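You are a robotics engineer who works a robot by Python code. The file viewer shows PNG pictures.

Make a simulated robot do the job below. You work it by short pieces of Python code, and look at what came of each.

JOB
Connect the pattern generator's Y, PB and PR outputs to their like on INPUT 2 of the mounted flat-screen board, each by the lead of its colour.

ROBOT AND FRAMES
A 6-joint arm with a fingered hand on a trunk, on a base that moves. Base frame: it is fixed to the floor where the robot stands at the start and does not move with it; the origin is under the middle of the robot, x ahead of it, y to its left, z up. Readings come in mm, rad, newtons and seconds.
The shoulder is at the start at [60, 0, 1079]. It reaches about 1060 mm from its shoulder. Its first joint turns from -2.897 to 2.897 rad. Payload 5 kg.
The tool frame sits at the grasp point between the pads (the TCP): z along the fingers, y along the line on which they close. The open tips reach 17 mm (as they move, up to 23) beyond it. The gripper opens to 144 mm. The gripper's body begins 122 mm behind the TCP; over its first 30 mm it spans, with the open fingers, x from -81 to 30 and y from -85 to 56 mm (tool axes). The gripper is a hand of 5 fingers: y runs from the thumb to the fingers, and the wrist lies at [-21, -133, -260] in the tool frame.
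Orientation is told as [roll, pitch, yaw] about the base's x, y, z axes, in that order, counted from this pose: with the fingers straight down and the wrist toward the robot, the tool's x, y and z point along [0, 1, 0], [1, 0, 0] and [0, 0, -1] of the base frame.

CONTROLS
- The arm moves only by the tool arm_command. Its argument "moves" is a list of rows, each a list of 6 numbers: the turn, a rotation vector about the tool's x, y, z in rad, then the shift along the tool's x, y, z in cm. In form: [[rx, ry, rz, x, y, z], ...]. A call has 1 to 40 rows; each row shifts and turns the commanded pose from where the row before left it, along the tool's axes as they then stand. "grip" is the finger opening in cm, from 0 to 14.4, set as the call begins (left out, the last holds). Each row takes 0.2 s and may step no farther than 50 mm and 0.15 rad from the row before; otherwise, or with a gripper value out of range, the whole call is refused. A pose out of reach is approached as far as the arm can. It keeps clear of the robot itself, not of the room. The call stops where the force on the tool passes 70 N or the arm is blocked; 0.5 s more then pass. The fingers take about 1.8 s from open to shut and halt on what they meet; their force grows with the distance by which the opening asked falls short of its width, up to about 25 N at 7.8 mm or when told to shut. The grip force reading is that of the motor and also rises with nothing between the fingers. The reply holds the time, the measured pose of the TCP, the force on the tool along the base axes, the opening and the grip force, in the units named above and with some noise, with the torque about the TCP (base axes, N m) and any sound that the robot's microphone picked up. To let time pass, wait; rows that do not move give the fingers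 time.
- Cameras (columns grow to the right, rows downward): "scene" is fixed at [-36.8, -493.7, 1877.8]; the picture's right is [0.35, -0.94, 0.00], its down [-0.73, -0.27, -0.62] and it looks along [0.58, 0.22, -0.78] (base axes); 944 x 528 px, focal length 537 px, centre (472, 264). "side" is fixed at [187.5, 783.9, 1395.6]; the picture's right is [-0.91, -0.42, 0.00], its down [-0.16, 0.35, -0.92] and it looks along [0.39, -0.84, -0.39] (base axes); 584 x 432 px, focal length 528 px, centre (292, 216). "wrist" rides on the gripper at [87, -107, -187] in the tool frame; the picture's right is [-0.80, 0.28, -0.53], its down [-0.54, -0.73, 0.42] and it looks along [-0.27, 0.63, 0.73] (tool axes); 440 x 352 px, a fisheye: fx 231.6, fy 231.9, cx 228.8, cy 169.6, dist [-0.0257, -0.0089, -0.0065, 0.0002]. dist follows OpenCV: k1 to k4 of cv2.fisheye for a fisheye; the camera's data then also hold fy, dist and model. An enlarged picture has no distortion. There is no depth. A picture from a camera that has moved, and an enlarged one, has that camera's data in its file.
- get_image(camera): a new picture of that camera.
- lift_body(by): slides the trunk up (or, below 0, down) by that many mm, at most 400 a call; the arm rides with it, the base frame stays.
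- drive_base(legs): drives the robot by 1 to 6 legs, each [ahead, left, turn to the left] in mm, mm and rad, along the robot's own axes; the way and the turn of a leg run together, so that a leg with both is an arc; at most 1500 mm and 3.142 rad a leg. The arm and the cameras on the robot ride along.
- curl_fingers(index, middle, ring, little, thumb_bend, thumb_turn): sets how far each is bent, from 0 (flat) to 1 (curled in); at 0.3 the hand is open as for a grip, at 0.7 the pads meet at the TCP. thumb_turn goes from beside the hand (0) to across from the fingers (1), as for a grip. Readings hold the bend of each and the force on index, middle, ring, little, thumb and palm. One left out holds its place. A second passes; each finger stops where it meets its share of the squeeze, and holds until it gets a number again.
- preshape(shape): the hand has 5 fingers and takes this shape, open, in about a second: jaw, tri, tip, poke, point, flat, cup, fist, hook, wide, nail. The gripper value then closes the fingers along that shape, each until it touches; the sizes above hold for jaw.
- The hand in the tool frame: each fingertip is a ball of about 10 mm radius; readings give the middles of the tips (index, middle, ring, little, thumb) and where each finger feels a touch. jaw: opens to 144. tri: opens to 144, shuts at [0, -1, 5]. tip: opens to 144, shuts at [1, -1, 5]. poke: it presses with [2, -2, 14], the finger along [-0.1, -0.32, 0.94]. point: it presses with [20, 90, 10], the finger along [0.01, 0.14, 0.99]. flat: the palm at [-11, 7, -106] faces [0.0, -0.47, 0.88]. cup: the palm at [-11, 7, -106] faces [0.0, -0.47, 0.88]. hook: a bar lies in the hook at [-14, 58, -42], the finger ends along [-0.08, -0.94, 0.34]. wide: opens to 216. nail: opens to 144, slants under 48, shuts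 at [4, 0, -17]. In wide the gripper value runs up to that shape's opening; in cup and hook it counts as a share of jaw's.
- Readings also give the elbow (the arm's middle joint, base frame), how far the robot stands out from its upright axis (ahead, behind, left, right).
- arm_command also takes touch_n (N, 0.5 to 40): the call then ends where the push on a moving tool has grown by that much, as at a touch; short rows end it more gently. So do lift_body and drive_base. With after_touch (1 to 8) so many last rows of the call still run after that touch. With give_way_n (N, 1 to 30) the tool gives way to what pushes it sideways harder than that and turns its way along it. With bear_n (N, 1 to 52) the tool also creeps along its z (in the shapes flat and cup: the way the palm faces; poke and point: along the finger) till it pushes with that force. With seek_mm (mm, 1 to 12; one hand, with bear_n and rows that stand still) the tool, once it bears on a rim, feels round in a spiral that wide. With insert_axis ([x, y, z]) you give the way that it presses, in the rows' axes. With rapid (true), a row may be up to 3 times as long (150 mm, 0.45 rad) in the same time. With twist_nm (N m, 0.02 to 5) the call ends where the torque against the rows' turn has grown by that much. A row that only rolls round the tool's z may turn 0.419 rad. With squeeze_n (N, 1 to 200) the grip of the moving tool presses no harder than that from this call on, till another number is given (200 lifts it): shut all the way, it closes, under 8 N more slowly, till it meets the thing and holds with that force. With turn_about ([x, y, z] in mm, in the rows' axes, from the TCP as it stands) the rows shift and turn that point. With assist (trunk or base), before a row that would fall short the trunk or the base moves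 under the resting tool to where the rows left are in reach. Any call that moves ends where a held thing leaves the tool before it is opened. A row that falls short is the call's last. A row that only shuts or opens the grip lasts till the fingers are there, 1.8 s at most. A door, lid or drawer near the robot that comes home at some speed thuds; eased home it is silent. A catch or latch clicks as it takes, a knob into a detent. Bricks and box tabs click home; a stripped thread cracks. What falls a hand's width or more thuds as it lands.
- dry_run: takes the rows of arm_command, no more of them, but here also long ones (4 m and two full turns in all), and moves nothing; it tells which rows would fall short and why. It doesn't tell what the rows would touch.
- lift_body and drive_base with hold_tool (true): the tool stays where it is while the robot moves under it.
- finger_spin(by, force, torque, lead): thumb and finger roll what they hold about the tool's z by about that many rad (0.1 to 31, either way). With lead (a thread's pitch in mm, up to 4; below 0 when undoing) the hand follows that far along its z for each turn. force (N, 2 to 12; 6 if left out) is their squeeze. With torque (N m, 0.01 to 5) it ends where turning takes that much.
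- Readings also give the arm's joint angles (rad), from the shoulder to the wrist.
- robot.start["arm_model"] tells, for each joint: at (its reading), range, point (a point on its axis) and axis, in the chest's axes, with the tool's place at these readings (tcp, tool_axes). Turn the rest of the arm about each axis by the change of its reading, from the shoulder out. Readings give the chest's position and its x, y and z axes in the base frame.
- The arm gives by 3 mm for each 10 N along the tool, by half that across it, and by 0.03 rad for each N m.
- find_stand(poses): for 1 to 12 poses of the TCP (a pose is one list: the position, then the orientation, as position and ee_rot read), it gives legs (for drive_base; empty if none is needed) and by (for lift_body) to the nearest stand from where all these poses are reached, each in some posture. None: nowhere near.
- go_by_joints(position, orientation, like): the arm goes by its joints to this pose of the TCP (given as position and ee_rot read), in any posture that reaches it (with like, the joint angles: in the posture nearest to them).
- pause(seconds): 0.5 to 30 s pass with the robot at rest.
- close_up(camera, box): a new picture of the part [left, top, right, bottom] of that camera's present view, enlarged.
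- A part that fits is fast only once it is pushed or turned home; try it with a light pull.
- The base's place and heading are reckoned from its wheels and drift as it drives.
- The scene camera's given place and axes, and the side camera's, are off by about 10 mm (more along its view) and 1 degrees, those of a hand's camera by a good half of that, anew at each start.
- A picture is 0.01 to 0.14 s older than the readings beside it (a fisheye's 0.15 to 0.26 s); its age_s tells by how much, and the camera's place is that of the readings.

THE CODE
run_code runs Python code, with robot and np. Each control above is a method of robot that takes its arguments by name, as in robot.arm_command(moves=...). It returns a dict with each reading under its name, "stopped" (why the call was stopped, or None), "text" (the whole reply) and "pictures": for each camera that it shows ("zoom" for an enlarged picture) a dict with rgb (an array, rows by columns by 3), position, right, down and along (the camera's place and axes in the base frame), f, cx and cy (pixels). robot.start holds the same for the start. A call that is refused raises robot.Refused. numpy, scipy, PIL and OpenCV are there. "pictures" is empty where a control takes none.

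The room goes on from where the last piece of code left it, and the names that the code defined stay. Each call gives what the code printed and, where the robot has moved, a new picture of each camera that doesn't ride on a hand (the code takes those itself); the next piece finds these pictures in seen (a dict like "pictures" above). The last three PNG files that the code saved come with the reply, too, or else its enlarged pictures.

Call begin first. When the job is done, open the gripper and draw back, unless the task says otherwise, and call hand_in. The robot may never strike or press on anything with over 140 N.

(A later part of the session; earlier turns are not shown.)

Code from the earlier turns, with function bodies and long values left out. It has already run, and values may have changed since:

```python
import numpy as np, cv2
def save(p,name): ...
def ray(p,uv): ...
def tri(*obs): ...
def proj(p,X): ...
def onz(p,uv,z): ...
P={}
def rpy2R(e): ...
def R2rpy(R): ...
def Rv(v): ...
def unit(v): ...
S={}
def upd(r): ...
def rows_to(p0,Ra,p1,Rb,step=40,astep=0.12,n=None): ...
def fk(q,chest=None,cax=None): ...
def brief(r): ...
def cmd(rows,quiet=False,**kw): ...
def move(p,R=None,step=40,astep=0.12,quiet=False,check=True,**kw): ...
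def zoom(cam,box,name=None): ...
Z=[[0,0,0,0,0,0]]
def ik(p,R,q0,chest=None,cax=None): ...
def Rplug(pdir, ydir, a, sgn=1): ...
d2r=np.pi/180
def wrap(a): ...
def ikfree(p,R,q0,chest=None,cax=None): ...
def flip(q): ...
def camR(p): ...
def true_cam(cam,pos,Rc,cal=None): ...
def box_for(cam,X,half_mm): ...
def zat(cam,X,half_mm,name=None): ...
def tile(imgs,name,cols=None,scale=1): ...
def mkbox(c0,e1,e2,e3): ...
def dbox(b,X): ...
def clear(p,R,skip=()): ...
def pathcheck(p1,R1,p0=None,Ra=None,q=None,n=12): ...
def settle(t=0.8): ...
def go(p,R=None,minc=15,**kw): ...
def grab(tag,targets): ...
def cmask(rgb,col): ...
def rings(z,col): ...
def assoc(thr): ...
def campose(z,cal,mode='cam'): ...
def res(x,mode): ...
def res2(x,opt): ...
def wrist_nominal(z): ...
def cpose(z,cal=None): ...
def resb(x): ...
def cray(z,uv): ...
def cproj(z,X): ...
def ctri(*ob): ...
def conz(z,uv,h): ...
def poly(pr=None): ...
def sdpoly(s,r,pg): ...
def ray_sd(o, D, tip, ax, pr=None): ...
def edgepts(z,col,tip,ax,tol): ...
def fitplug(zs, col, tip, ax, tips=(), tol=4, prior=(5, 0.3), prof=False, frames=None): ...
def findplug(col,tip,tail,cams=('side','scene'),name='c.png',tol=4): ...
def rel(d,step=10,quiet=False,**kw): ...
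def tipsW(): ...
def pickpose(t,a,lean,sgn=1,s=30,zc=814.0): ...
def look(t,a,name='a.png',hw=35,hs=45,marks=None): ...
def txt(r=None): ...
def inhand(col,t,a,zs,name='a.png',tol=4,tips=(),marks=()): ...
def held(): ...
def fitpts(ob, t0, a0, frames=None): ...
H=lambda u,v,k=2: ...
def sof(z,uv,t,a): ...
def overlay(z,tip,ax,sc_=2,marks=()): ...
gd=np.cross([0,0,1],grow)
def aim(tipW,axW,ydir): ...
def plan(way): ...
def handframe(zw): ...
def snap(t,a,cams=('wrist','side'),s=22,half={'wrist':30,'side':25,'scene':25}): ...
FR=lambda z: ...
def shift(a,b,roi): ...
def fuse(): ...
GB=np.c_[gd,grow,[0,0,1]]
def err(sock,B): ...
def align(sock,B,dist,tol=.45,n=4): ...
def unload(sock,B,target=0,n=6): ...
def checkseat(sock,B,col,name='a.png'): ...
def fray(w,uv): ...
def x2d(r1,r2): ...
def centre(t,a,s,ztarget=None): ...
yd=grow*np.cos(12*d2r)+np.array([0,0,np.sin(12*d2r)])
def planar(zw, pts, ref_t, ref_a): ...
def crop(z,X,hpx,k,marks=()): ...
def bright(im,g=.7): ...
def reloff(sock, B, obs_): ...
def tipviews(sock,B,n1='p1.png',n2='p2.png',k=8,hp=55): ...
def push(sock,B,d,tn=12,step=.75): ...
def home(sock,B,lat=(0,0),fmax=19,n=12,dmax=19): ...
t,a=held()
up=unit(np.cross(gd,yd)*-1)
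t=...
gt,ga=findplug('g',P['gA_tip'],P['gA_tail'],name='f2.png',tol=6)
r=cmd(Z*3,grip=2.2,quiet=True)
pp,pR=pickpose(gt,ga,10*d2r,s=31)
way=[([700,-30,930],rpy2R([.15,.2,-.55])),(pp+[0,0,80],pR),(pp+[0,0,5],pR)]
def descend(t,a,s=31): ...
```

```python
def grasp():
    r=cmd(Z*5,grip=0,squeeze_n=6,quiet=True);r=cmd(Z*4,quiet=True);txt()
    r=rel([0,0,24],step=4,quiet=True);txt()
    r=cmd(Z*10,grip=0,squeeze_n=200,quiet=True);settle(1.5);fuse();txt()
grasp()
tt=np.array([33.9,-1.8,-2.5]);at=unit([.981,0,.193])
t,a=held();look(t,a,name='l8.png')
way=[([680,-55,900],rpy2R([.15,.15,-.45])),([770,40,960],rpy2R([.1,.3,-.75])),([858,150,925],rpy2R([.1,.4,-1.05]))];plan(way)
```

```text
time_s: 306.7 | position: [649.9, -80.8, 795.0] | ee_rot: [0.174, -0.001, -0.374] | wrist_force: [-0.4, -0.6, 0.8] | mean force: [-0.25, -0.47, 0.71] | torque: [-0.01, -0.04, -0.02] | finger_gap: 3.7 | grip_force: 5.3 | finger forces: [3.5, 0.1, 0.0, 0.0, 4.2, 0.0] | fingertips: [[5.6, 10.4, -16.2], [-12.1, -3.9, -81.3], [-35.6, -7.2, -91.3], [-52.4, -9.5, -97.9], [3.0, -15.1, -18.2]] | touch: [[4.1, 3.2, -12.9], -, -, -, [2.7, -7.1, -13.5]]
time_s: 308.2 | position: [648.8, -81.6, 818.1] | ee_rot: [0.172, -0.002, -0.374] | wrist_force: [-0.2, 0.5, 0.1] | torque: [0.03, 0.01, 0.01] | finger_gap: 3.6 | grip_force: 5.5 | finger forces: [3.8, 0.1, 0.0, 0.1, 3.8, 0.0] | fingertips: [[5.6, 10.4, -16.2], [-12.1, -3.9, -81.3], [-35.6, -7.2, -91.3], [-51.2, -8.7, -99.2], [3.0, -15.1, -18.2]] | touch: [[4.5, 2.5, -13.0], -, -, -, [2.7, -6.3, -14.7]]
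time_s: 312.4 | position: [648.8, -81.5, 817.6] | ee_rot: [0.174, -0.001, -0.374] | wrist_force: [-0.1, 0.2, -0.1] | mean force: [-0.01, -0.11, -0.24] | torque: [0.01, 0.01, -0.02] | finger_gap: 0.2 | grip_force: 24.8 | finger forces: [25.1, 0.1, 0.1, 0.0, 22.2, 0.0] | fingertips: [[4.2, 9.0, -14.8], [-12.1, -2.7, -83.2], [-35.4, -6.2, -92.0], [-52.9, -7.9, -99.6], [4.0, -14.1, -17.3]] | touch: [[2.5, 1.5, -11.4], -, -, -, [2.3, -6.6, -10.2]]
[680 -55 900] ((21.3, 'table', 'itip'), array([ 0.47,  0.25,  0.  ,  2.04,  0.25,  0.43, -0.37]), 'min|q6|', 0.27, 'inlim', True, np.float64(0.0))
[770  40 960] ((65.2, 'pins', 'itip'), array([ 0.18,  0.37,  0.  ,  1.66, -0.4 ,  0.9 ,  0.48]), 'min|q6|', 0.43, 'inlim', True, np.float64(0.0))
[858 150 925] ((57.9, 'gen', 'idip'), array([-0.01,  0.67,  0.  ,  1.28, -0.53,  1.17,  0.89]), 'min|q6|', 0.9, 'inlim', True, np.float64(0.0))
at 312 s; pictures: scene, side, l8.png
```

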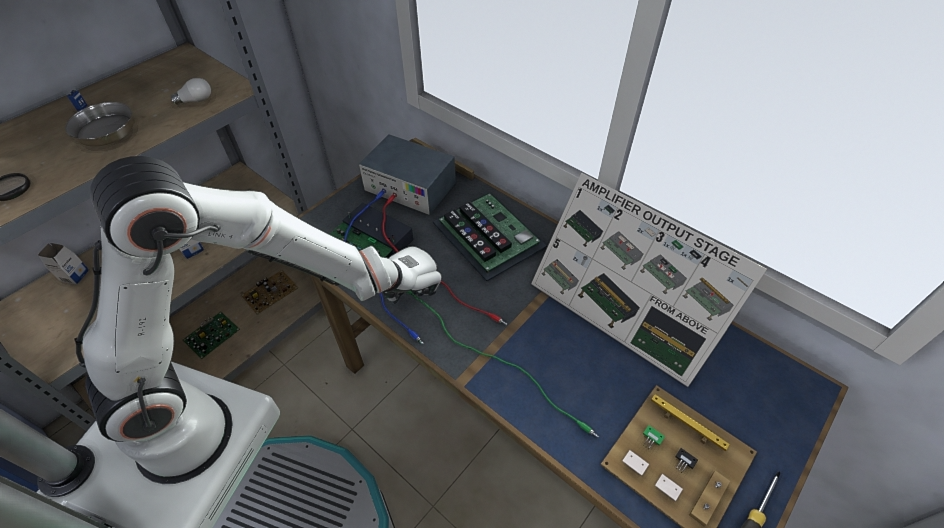

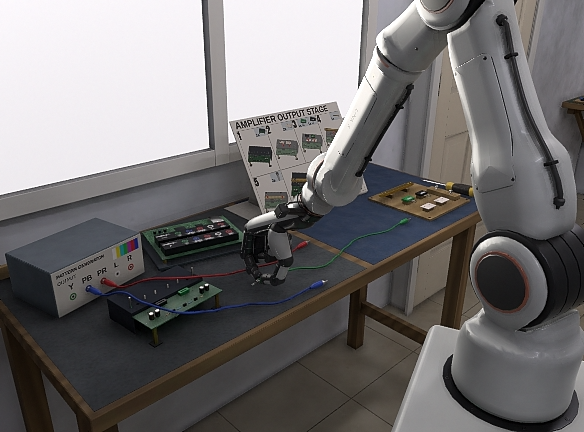

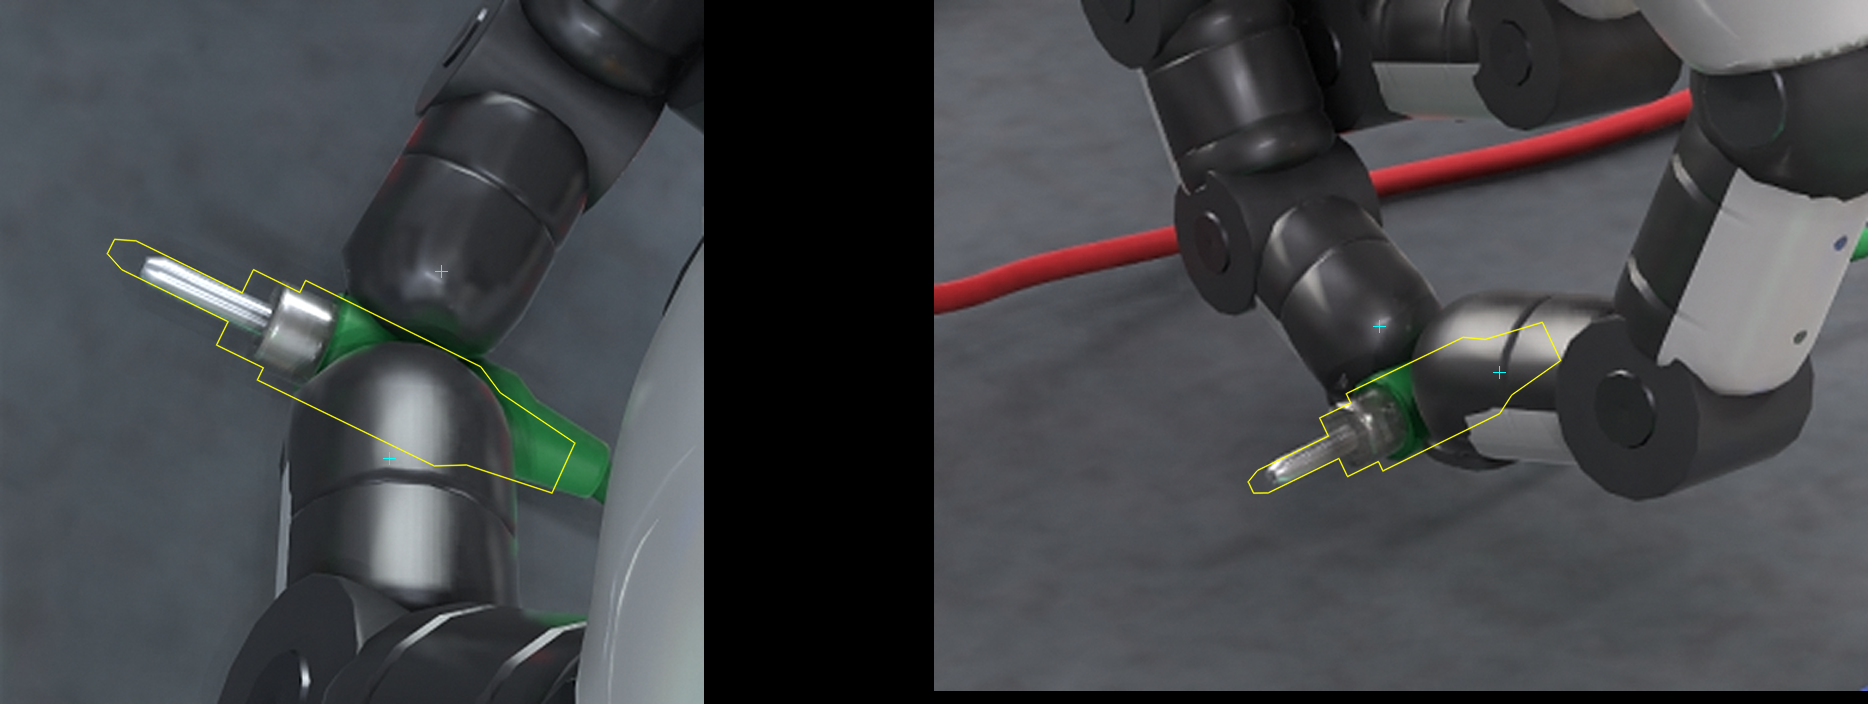

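```python
tt=np.array([30.3,-1.8,-3.0])
for p,R in way: go(p,R,step=12,astep=.05,minc=10)
fuse();txt();t,a=held();zw3,zs3=snap(t,a,s=26)
tile([overlay(zw3,None,a,2)],'p1.png');tile([overlay(zs3,None,a,2)],'p2.png');print(cproj(zs3,t)*2+.5,cproj(zs3,t-52*a)*2+.5,cproj(zw3,t)*2+.5,cproj(zw3,t-52*a)*2+.5)
```

```text
t 315.3 stop None p [680.6 -55.6 900. ] rpy [ 0.151  0.15  -0.454] F [ 0.3  0.7 -0.2] T [0.02 0.   0.  ] gap 0.2 gf 24.9 ff [25.5, 0.1, 0.0, 0.0, 22.5, 0.1]
t 319.4 stop None p [770.5  40.2 960.3] rpy [ 0.099  0.296 -0.749] F [-0.1  0.1 -0.4] T [-0.03 -0.02  0.01] gap 0.2 gf 24.9 ff [26.0, 0.0, 0.0, 0.0, 22.7, 0.0]
t 323.3 stop None p [858.4 150.3 926.2] rpy [ 0.102  0.4   -1.052] F [ 0.2  0.7 -0.4] T [0.   0.03 0.02] gap 0.2 gf 25.2 ff [26.2, 0.0, 0.0, 0.0, 22.6, 0.0]
time_s: 323.3 | position: [858.4, 150.3, 926.2] | ee_rot: [0.102, 0.4, -1.052] | wrist_force: [0.2, 0.7, -0.4] | mean force: [-0.27, -0.24, 0.14] | torque: [0.0, 0.03, 0.02] | finger_gap: 0.2 | grip_force: 25.2 | finger forces: [26.2, 0.0, 0.0, 0.0, 22.6, 0.0] | fingertips: [[4.2, 9.0, -14.8], [-12.1, -2.7, -83.2], [-35.4, -6.2, -92.0], [-52.9, -7.9, -99.6], [4.0, -14.1, -17.3]] | touch: [[2.6, 2.1, -11.6], -, -, -, [3.6, -6.7, -10.2]]
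[266.524 471.96 ] [900.813 392.725] [ 90.731 289.742] [752.2   613.535]
at 323 s; pictures: scene, side, p1.png, p2.png
```

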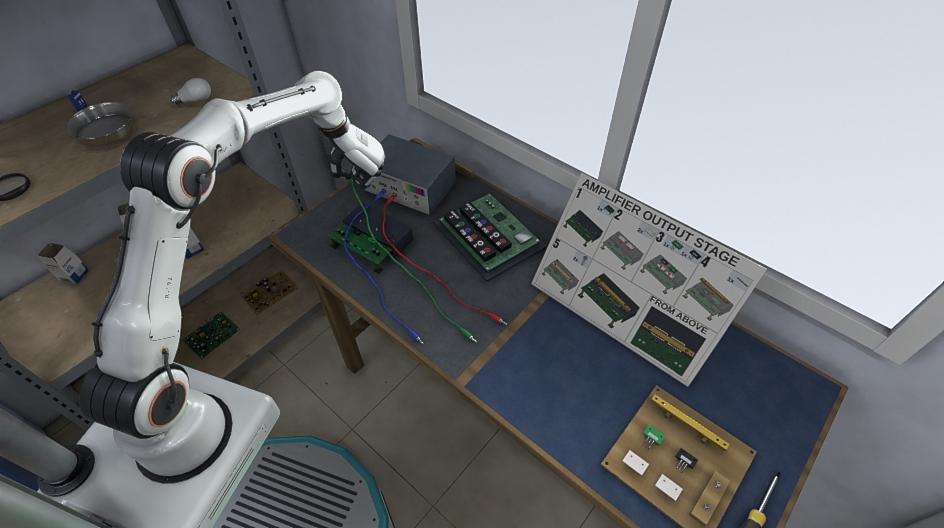

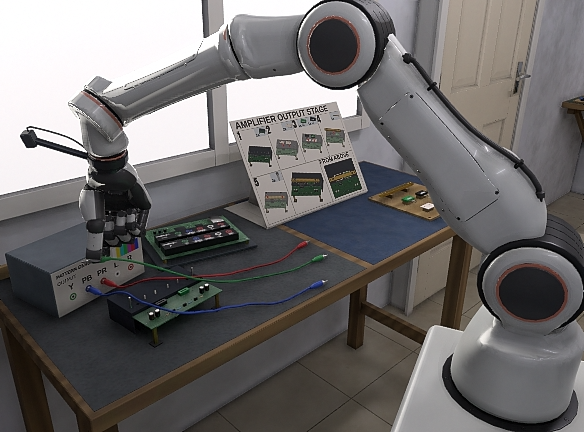

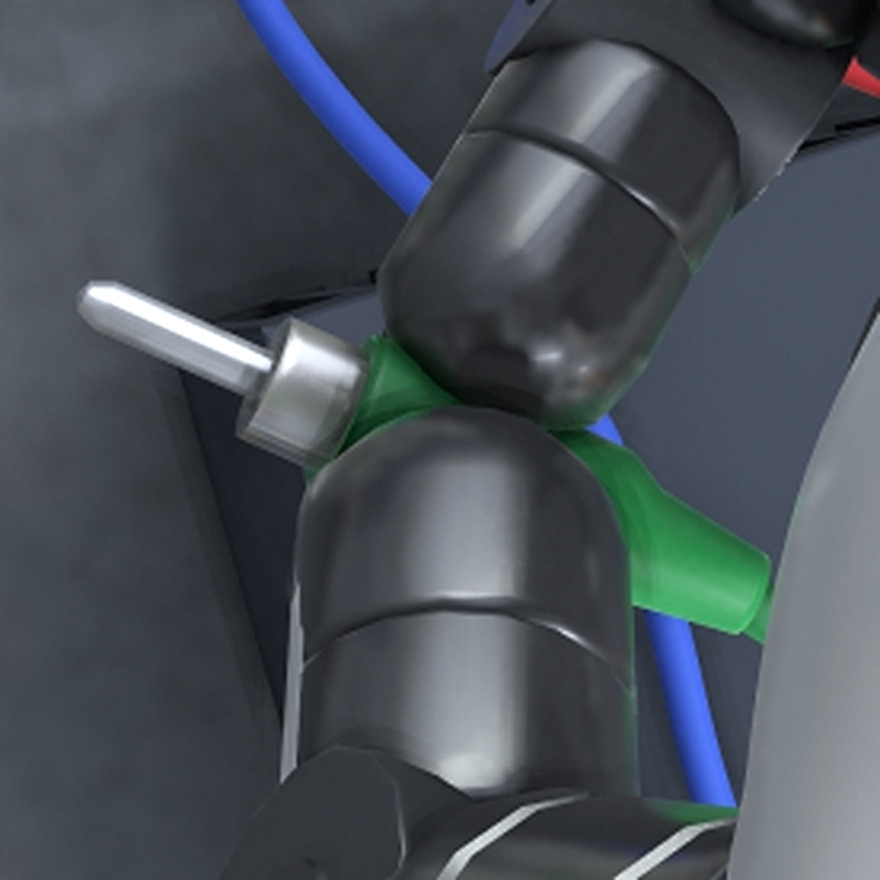

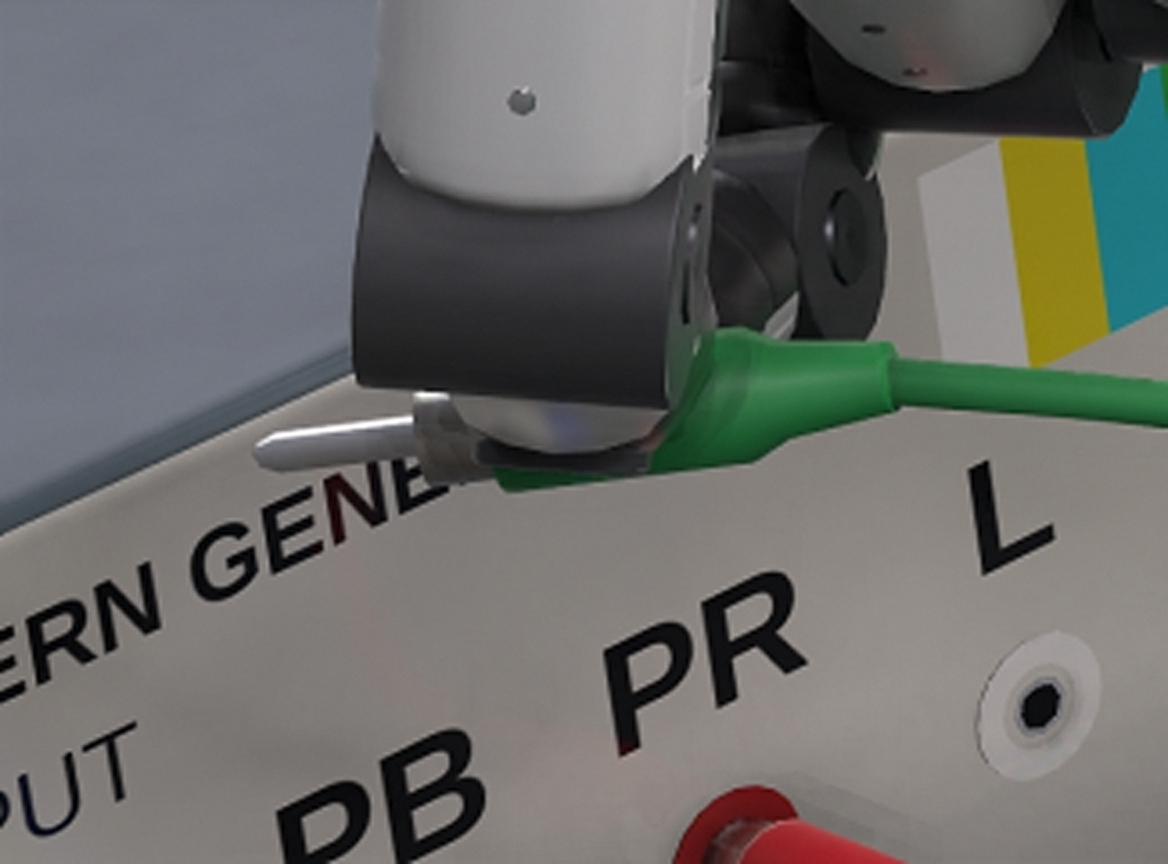

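```python
tt,at=fitpts([(zw3,H(79,296),0),(zw3,H(264,377),None),(zw3,H(757,594),52),(zs3,H(254,454),0),(zs3,H(421,438),None),(zs3,H(894,377),52)],tt,at,FR);print(tt,at,tt-27*at)
pg,Rg=aim(P['gY']-6*gd,gd,yd)
way=[(pg+[0,0,55]-4*gd,Rg),(pg,Rg)];plan(way)
go(*way[0],step=12,astep=.05);fuse()
r=move(pg,Rg,step=4,touch_n=3);settle();fuse();txt()
align('gY',GB,4,n=2);err('gY',GB)
t,a=held();zw4,zs4=snap(t,a,s=24)
tile([bright(overlay(zw4,t,a,2,marks=[P['gY']]))],'p1.png');tile([bright(overlay(zs4,t,a,2,marks=[P['gY']]))],'p2.png')
print(cproj(zs4,t)*2+.5,cproj(zs4,t-52*a)*2+.5,cproj(zw4,t)*2+.5,cproj(zw4,t-52*a)*2+.5)
```

```text
fit rms 0.08
[31.052 -3.474 -4.783] [ 0.981 -0.046  0.19 ] [ 4.574 -2.224 -9.916]
[905. 147. 879.] ((27.4, 'gen', 'ttip'), array([-0.28,  1.13,  0.  ,  0.78, -1.44,  1.88,  1.65]), 'min|q6|', 1.17, 'inlim', True, np.float64(0.0))
[909. 146. 824.] ((3.1, 'sink', 'rpip'), array([-0.27,  1.22,  0.  ,  0.73, -1.41,  1.83,  1.72]), 'min|q6|', 1.83, 'inlim', True, np.float64(0.0))
t 328.3 stop None p [905.1 147.8 877.5] rpy [ 0.198 -0.213 -1.774] F [ 1.1 -0.1  0.4] T [-0.01  0.03 -0.01] gap 0.2 gf 24.9 ff [27.2, 0.0, 0.0, 0.0, 23.8, 0.0]
t 332.1 stop None p [906.6 146.  826. ] rpy [ 0.198 -0.203 -1.764] F [ 0.2  0.5 -0.3] T [ 0.   -0.02 -0.01] gap 0.2 gf 24.7 ff [27.1, 0.0, 0.0, 0.1, 24.0, 0.0]
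time_s: 333.2 | position: [906.5, 145.9, 825.8] | ee_rot: [0.198, -0.204, -1.764] | wrist_force: [0.9, -0.2, -0.2] | mean force: [0.06, -0.22, 0.09] | torque: [0.0, 0.0, 0.02] | finger_gap: 0.2 | grip_force: 25.0 | finger forces: [27.3, 0.0, 0.0, 0.0, 24.2, 0.0] | fingertips: [[4.2, 9.0, -14.8], [-12.1, -2.7, -83.2], [-36.2, -6.0, -94.0], [-51.5, -8.4, -100.3], [4.0, -14.1, -17.3]] | touch: [[2.7, 2.7, -11.5], -, -, -, [2.6, -6.0, -9.5]]
tip rel [-7.77  0.56  0.66] axis [ 1.    -0.006 -0.003]
tip rel [-4.1  -1.13 -0.07] axis [ 1.    -0.007 -0.002]
tip rel [-3.48  0.42  0.48] axis [ 1.    -0.005 -0.004]
[413.301 353.512] [789.756 526.751] [110.061 316.8  ] [778.904 611.76 ]
at 338 s; pictures: scene, side, p1.png, p2.png
```

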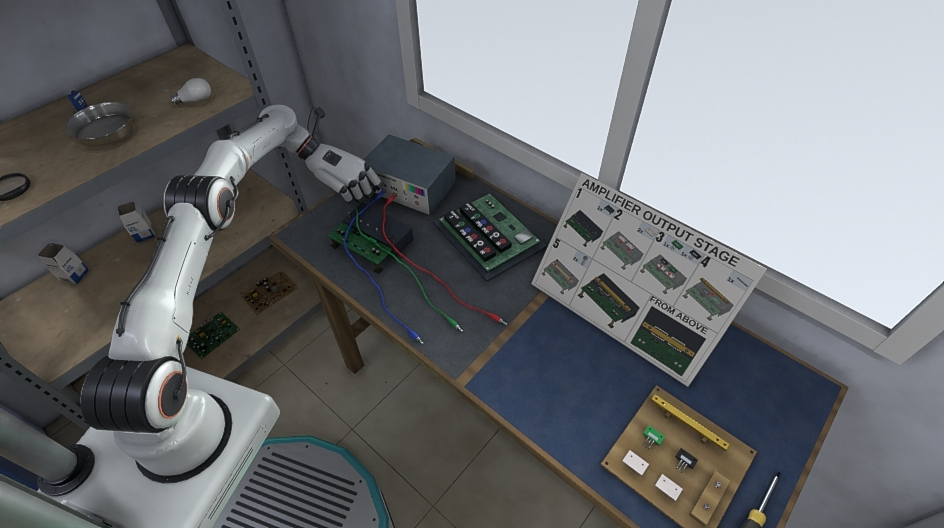

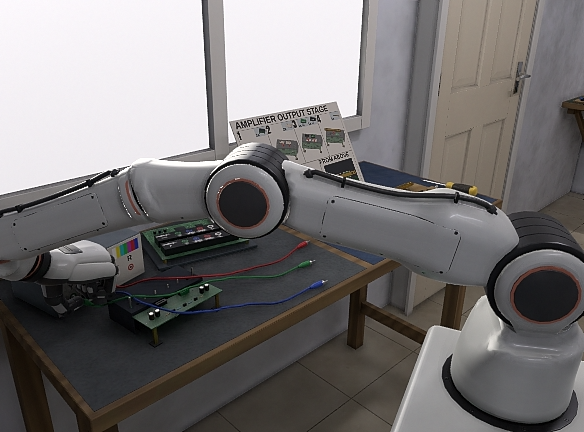

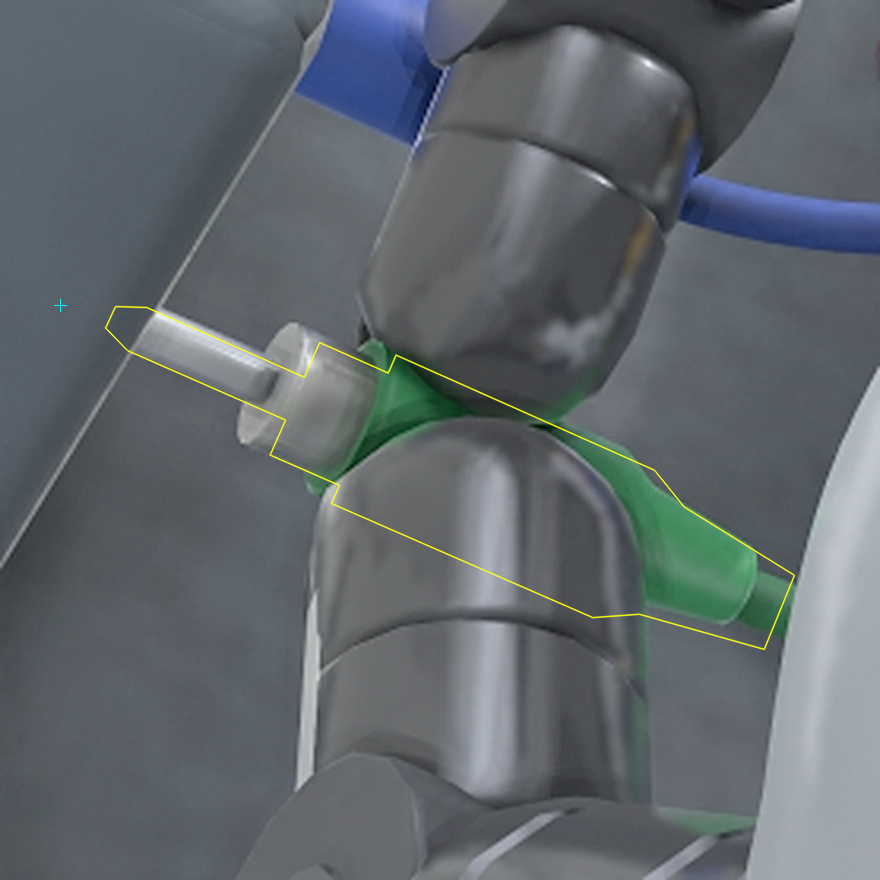

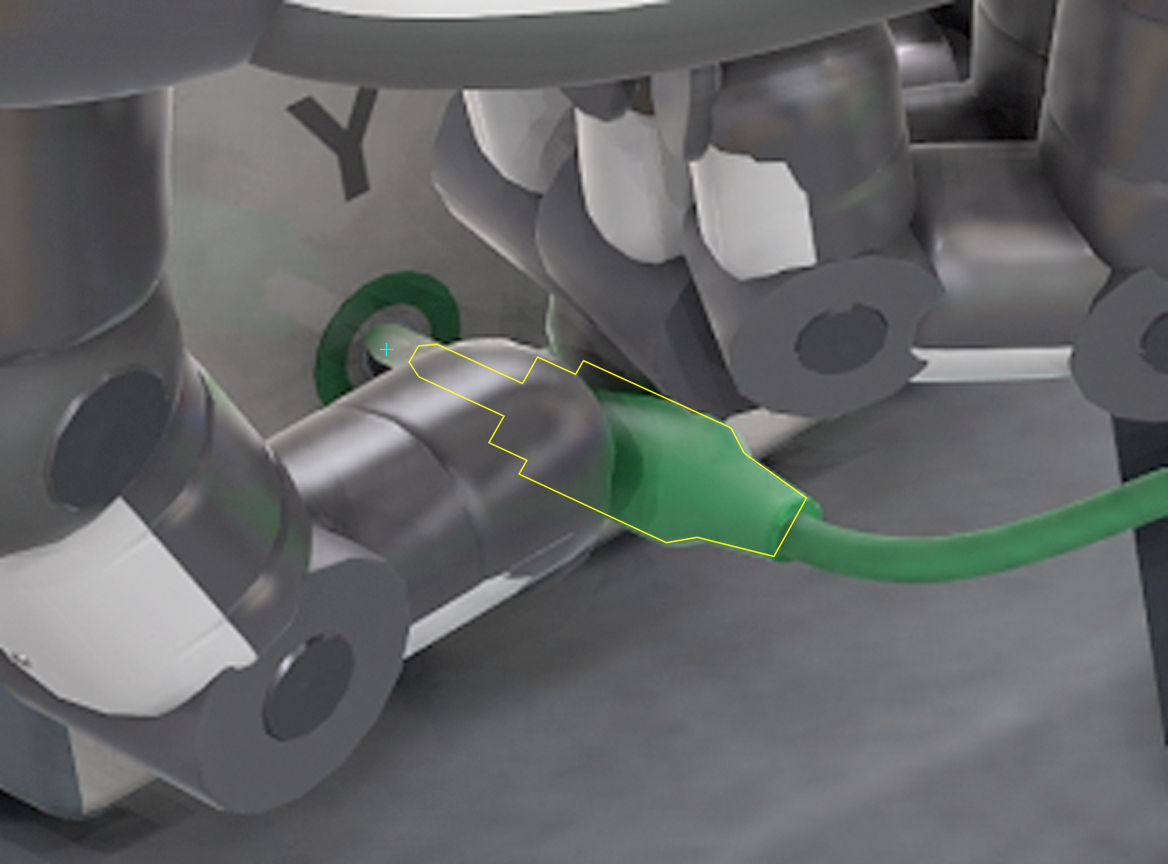

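```python
t5,a5=fitpts([(zw4,H(143,331),None),(zw4,H(268,383),13.5),(zw4,H(345,416),19.4),(zw4,H(738,588),52),(zs4,H(371-4,339-3),0),(zs4,H(797-4,530-3),52)],tt,at,FR);print(t5,a5,t5-27*a5)
p,R=zw4['fr'];print((p+R@t5-P['gY'])@GB,(R@a5)@GB)
tile([bright(overlay(zw4,p+R@t5,R@a5,1.6)),bright(overlay(zs4,p+R@t5,R@a5,1.6))],'p3.png');settle(.5);txt()
```

```text
fit rms 0.12
[33.42  -5.643 -8.003] [ 0.99  -0.118  0.075] [  6.686  -2.458 -10.038]
[-1.598 -2.291  3.57 ] [ 0.991 -0.099  0.094]
time_s: 338.5 | position: [911.6, 145.6, 824.7] | ee_rot: [0.198, -0.204, -1.764] | wrist_force: [-0.3, 0.2, -0.1] | mean force: [-0.34, 0.13, 0.25] | torque: [-0.05, 0.01, 0.01] | finger_gap: 0.2 | grip_force: 25.1 | finger forces: [22.4, 0.0, 0.0, 0.1, 22.4, 0.0] | fingertips: [[8.8, 8.7, -15.4], [-12.1, -2.7, -83.2], [-36.2, -6.0, -94.0], [-51.5, -8.4, -100.3], [4.0, -14.1, -17.3]] | touch: [[8.8, 1.8, -10.2], -, -, -, [9.0, -7.7, -9.5]]
at 338 s; pictures: scene, side, p3.png
```

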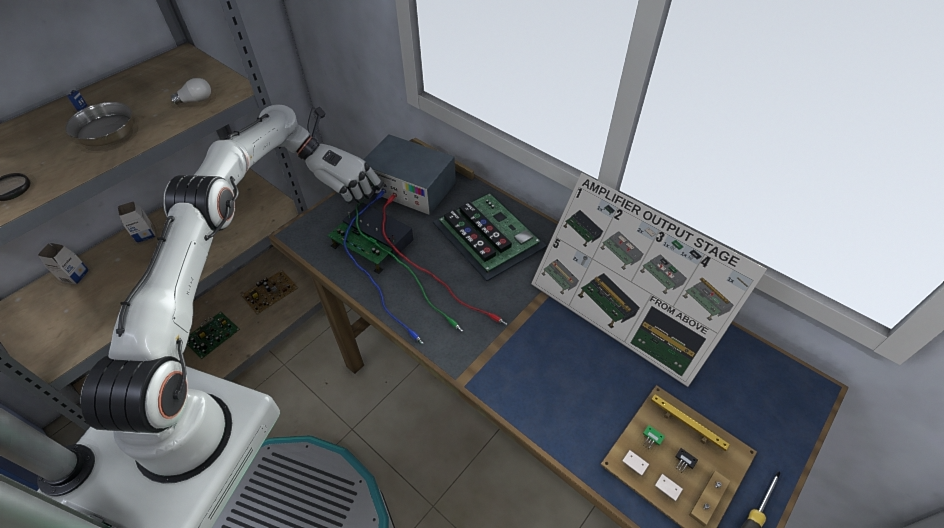

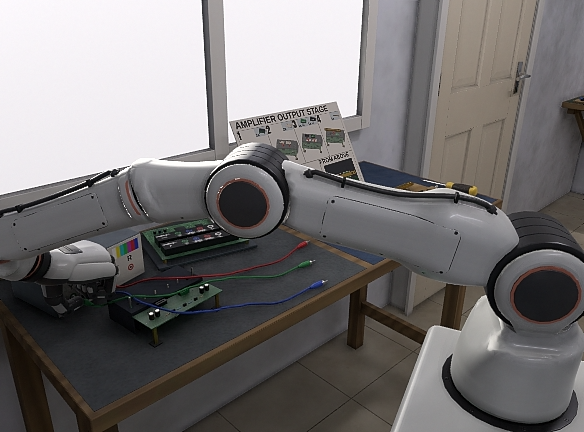

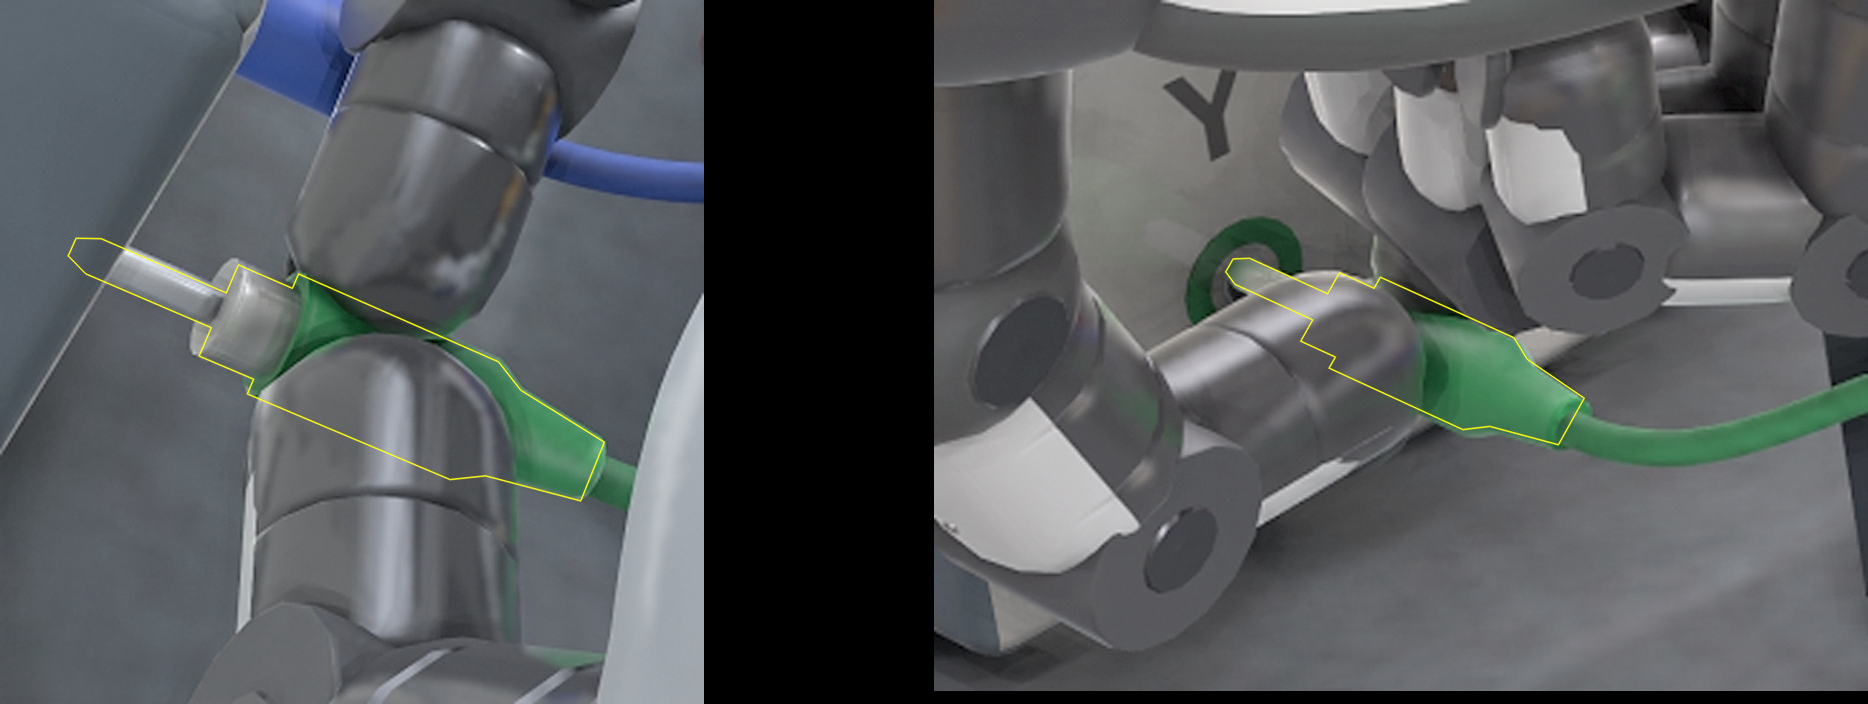

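```python
tt,at=t5,a5
settle(.5);fuse();txt();err('gY',GB)
rel(-3*gd,step=1.5,quiet=True,touch_n=3)
r=cmd(Z*6,grip=0,squeeze_n=20,quiet=True);settle(1.5);fuse();txt();err('gY',GB)
t,a=held();zw4,zs4=snap(t,a,s=24)
tile([bright(overlay(zw4,t,a,2,marks=[P['gY']]))],'q1.png');tile([bright(overlay(zs4,t,a,2,marks=[P['gY']]))],'q2.png')
print(cproj(zs4,t)*2+.5,cproj(zs4,t-52*a)*2+.5,cproj(zw4,t)*2+.5,cproj(zw4,t-52*a)*2+.5)
```

```text
time_s: 339.0 | position: [911.6, 145.6, 824.7] | ee_rot: [0.198, -0.204, -1.764] | wrist_force: [-0.7, -0.7, 0.3] | mean force: [0.09, 0.4, 0.28] | torque: [-0.04, 0.02, 0.04] | finger_gap: 0.2 | grip_force: 25.4 | finger forces: [22.5, 0.0, 0.0, 0.0, 22.6, 0.0] | fingertips: [[8.8, 8.7, -15.4], [-12.1, -2.7, -83.2], [-36.2, -6.0, -94.0], [-51.5, -8.4, -100.3], [6.0, -14.3, -17.9]] | touch: [[9.0, 1.8, -10.9], -, -, -, [9.0, -6.8, -9.2]]
tip rel [-1.68 -2.37  3.58] axis [ 0.991 -0.099  0.094]
time_s: 342.8 | position: [907.8, 146.4, 823.5] | ee_rot: [0.198, -0.204, -1.764] | wrist_force: [-1.0, -0.6, -1.1] | mean force: [0.01, -0.04, -0.01] | torque: [0.02, 0.02, 0.02] | finger_gap: 0.2 | grip_force: 20.1 | finger forces: [18.4, 0.1, 0.1, 0.1, 20.0, 0.0] | fingertips: [[5.0, 9.3, -14.3], [-12.1, -2.7, -83.2], [-36.2, -6.0, -94.0], [-51.5, -8.4, -100.3], [6.2, -15.3, -16.9]] | touch: [[4.4, 1.3, -9.9], -, -, -, [2.1, -6.8, -7.8]]
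tip rel [-5.49 -2.93  3.03] axis [ 0.991 -0.099  0.095]
[388.753 341.718] [817.219 538.326] [116.5   323.405] [762.063 601.572]
at 343 s; pictures: scene, side, q1.png, q2.png
```

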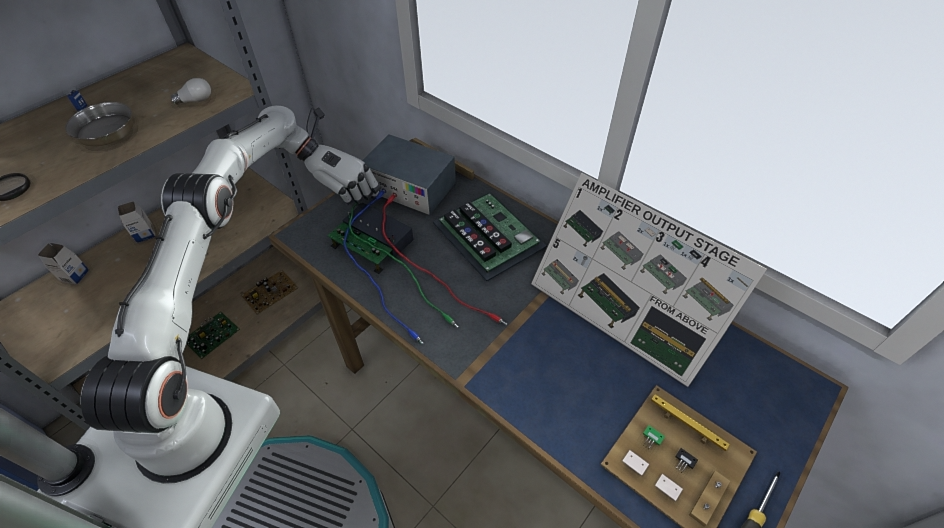

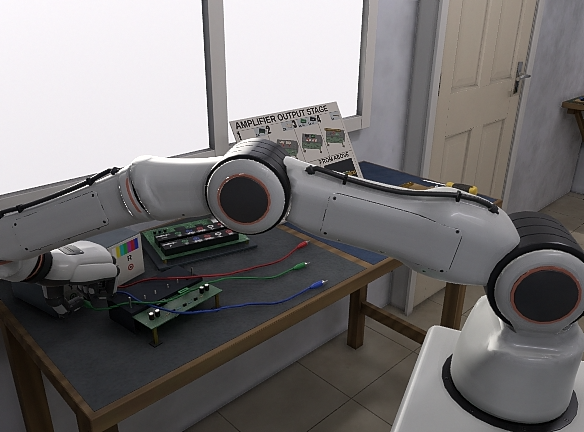

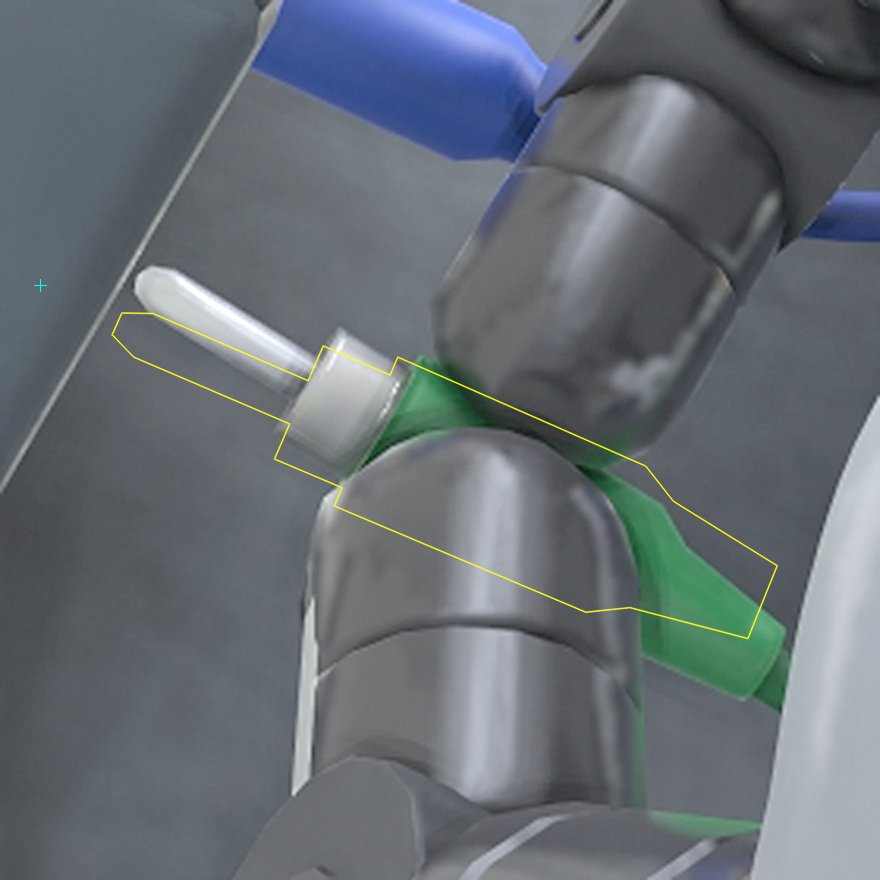

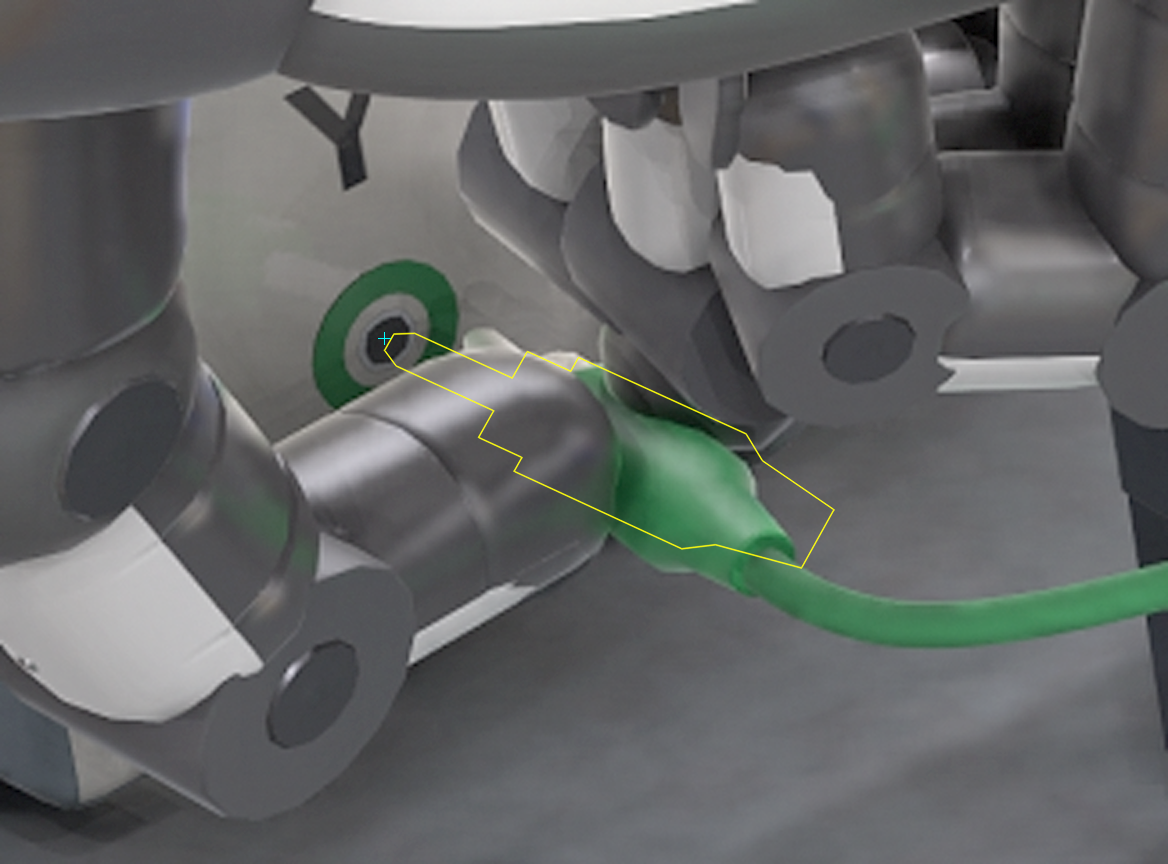

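```python
bxw=box_for('wrist',t-24*a,30)
def watch(n=6,dt=1.5,name='q3.png'):
    ims=[]
    for i in range(n):
        settle(dt);ft=S['r']['fingertips'];ims.append(bright(zoom('wrist',bxw)['rgb']));print(S['r']['time_s'],ft[0],ft[4],S['r']['grip_force'],S['r']['finger forces'],S['r'].get('touch'))
    tile(ims,name,cols=3)
watch()
```

```text
344.3 [5.0, 9.3, -14.3] [6.2, -15.3, -16.9] 20.2 [17.5, 0.0, 0.0, 0.1, 19.4, 0.0] [[3.7, 1.7, -9.9], None, None, None, [2.0, -7.2, -8.1]]
345.8 [5.0, 9.3, -14.3] [5.8, -14.1, -16.8] 20.1 [18.8, 0.0, 0.1, 0.0, 19.7, 0.0] [[3.3, 2.1, -10.6], None, None, None, [0.8, -6.2, -7.7]]
347.3 [5.0, 10.1, -15.2] [4.5, -13.8, -17.7] 8.9 [16.7, 0.1, 0.0, 0.1, 17.1, 0.0] [[2.5, 3.3, -10.6], None, None, None, [1.6, -5.4, -7.8]]
348.8 [5.0, 10.1, -15.2] [4.4, -14.2, -17.2] 9.7 [8.1, 0.0, 0.0, 0.0, 8.2, 0.0] [[4.2, 3.1, -12.0], None, None, None, [2.4, -6.0, -8.9]]
350.3 [5.0, 10.1, -15.2] [4.4, -14.2, -17.2] 10.9 [10.0, 0.0, 0.0, 0.0, 10.0, 0.0] [[1.4, 3.2, -11.1], None, None, None, [1.2, -6.5, -9.3]]
351.8 [5.0, 10.1, -15.2] [4.4, -14.2, -17.2] 11.3 [10.0, 0.0, 0.1, 0.0, 10.0, 0.0] [[1.7, 3.4, -10.8], None, None, None, [2.2, -6.2, -8.4]]
at 352 s; pictures: scene, side, q3.png
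```

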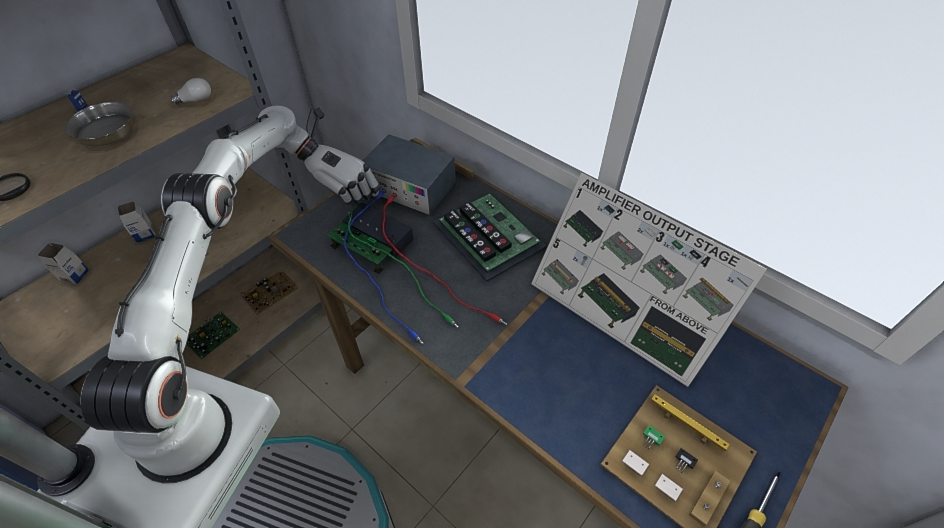

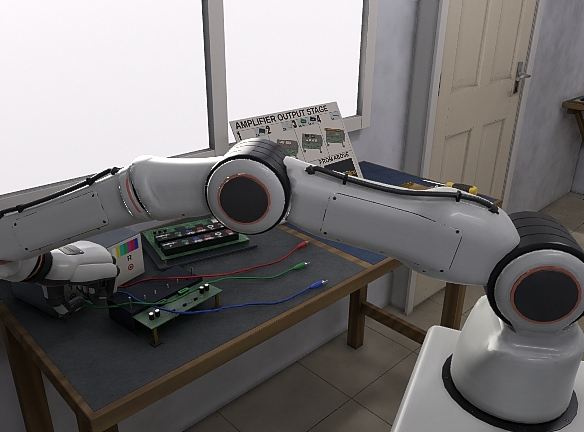

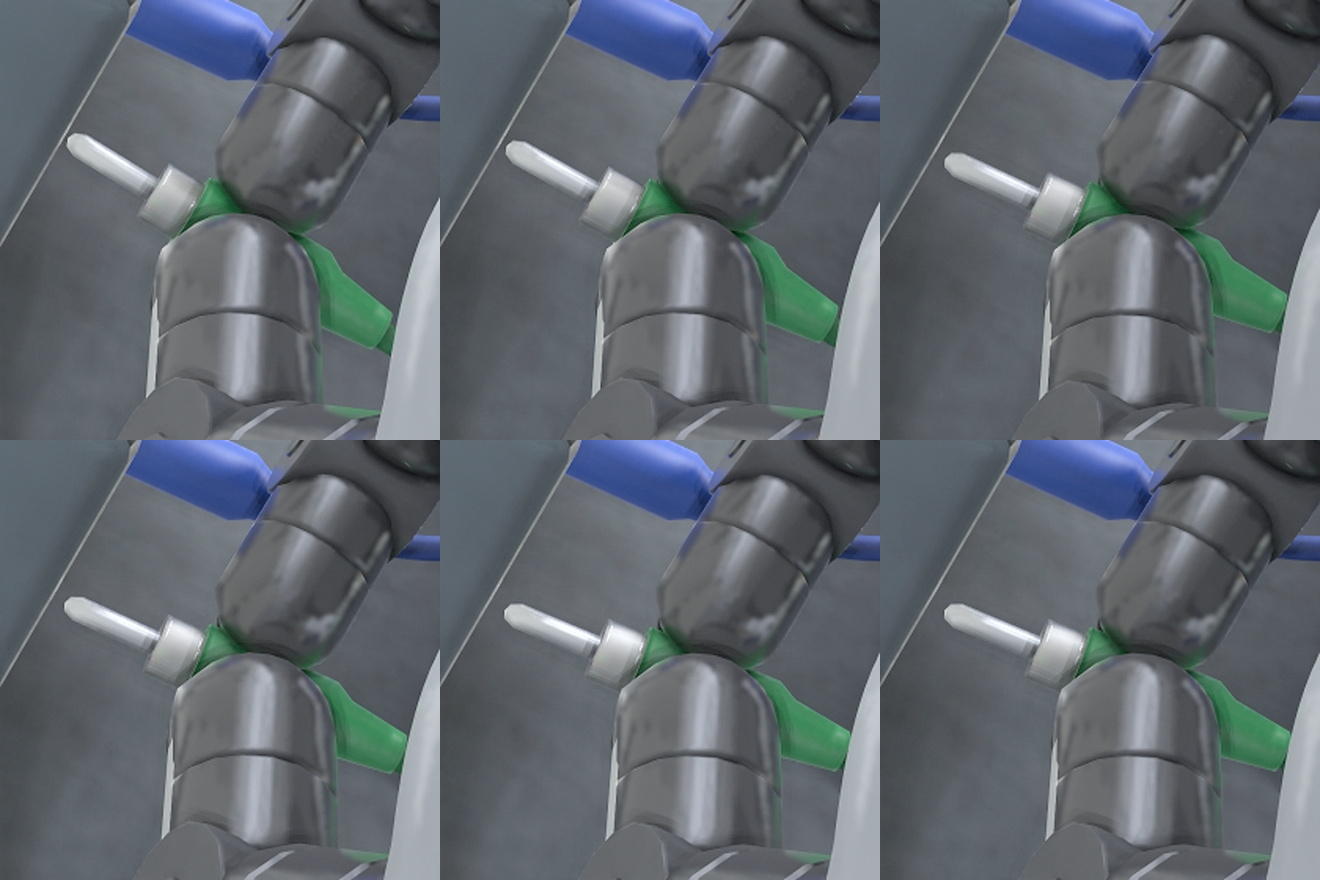

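```python
r=cmd(Z*5,grip=0,squeeze_n=11,quiet=True);settle(2);fuse();txt()
tt=np.array([30.,-2.5,-2.5]);at=unit([.975,-.03,.22])
t,a=held();zw4,zs4=snap(t,a,s=24)
tile([bright(overlay(zw4,None,a,2,marks=[P['gY']]))],'q1.png');tile([bright(overlay(zs4,None,a,2,marks=[P['gY']]))],'q2.png')
print(cproj(zs4,t)*2+.5,cproj(zs4,t-52*a)*2+.5,cproj(zw4,t)*2+.5,cproj(zw4,t-52*a)*2+.5)
```

```text
time_s: 354.9 | position: [907.9, 146.4, 823.5] | ee_rot: [0.198, -0.204, -1.764] | wrist_force: [0.3, 0.1, 0.5] | mean force: [-0.18, 0.07, -0.1] | torque: [0.0, 0.0, 0.0] | finger_gap: 0.9 | grip_force: 11.1 | finger forces: [9.6, 0.0, 0.1, 0.1, 9.9, 0.0] | fingertips: [[5.0, 9.5, -14.9], [-11.8, -3.5, -83.8], [-36.2, -6.0, -94.0], [-53.9, -6.5, -99.8], [4.4, -14.2, -17.2]] | touch: [[2.6, 1.4, -10.5], -, -, -, [3.7, -7.1, -9.8]]
[418.636 355.483] [782.863 523.015] [107.828 317.209] [779.752 612.664]
at 355 s; pictures: scene, side, q1.png, q2.png
```

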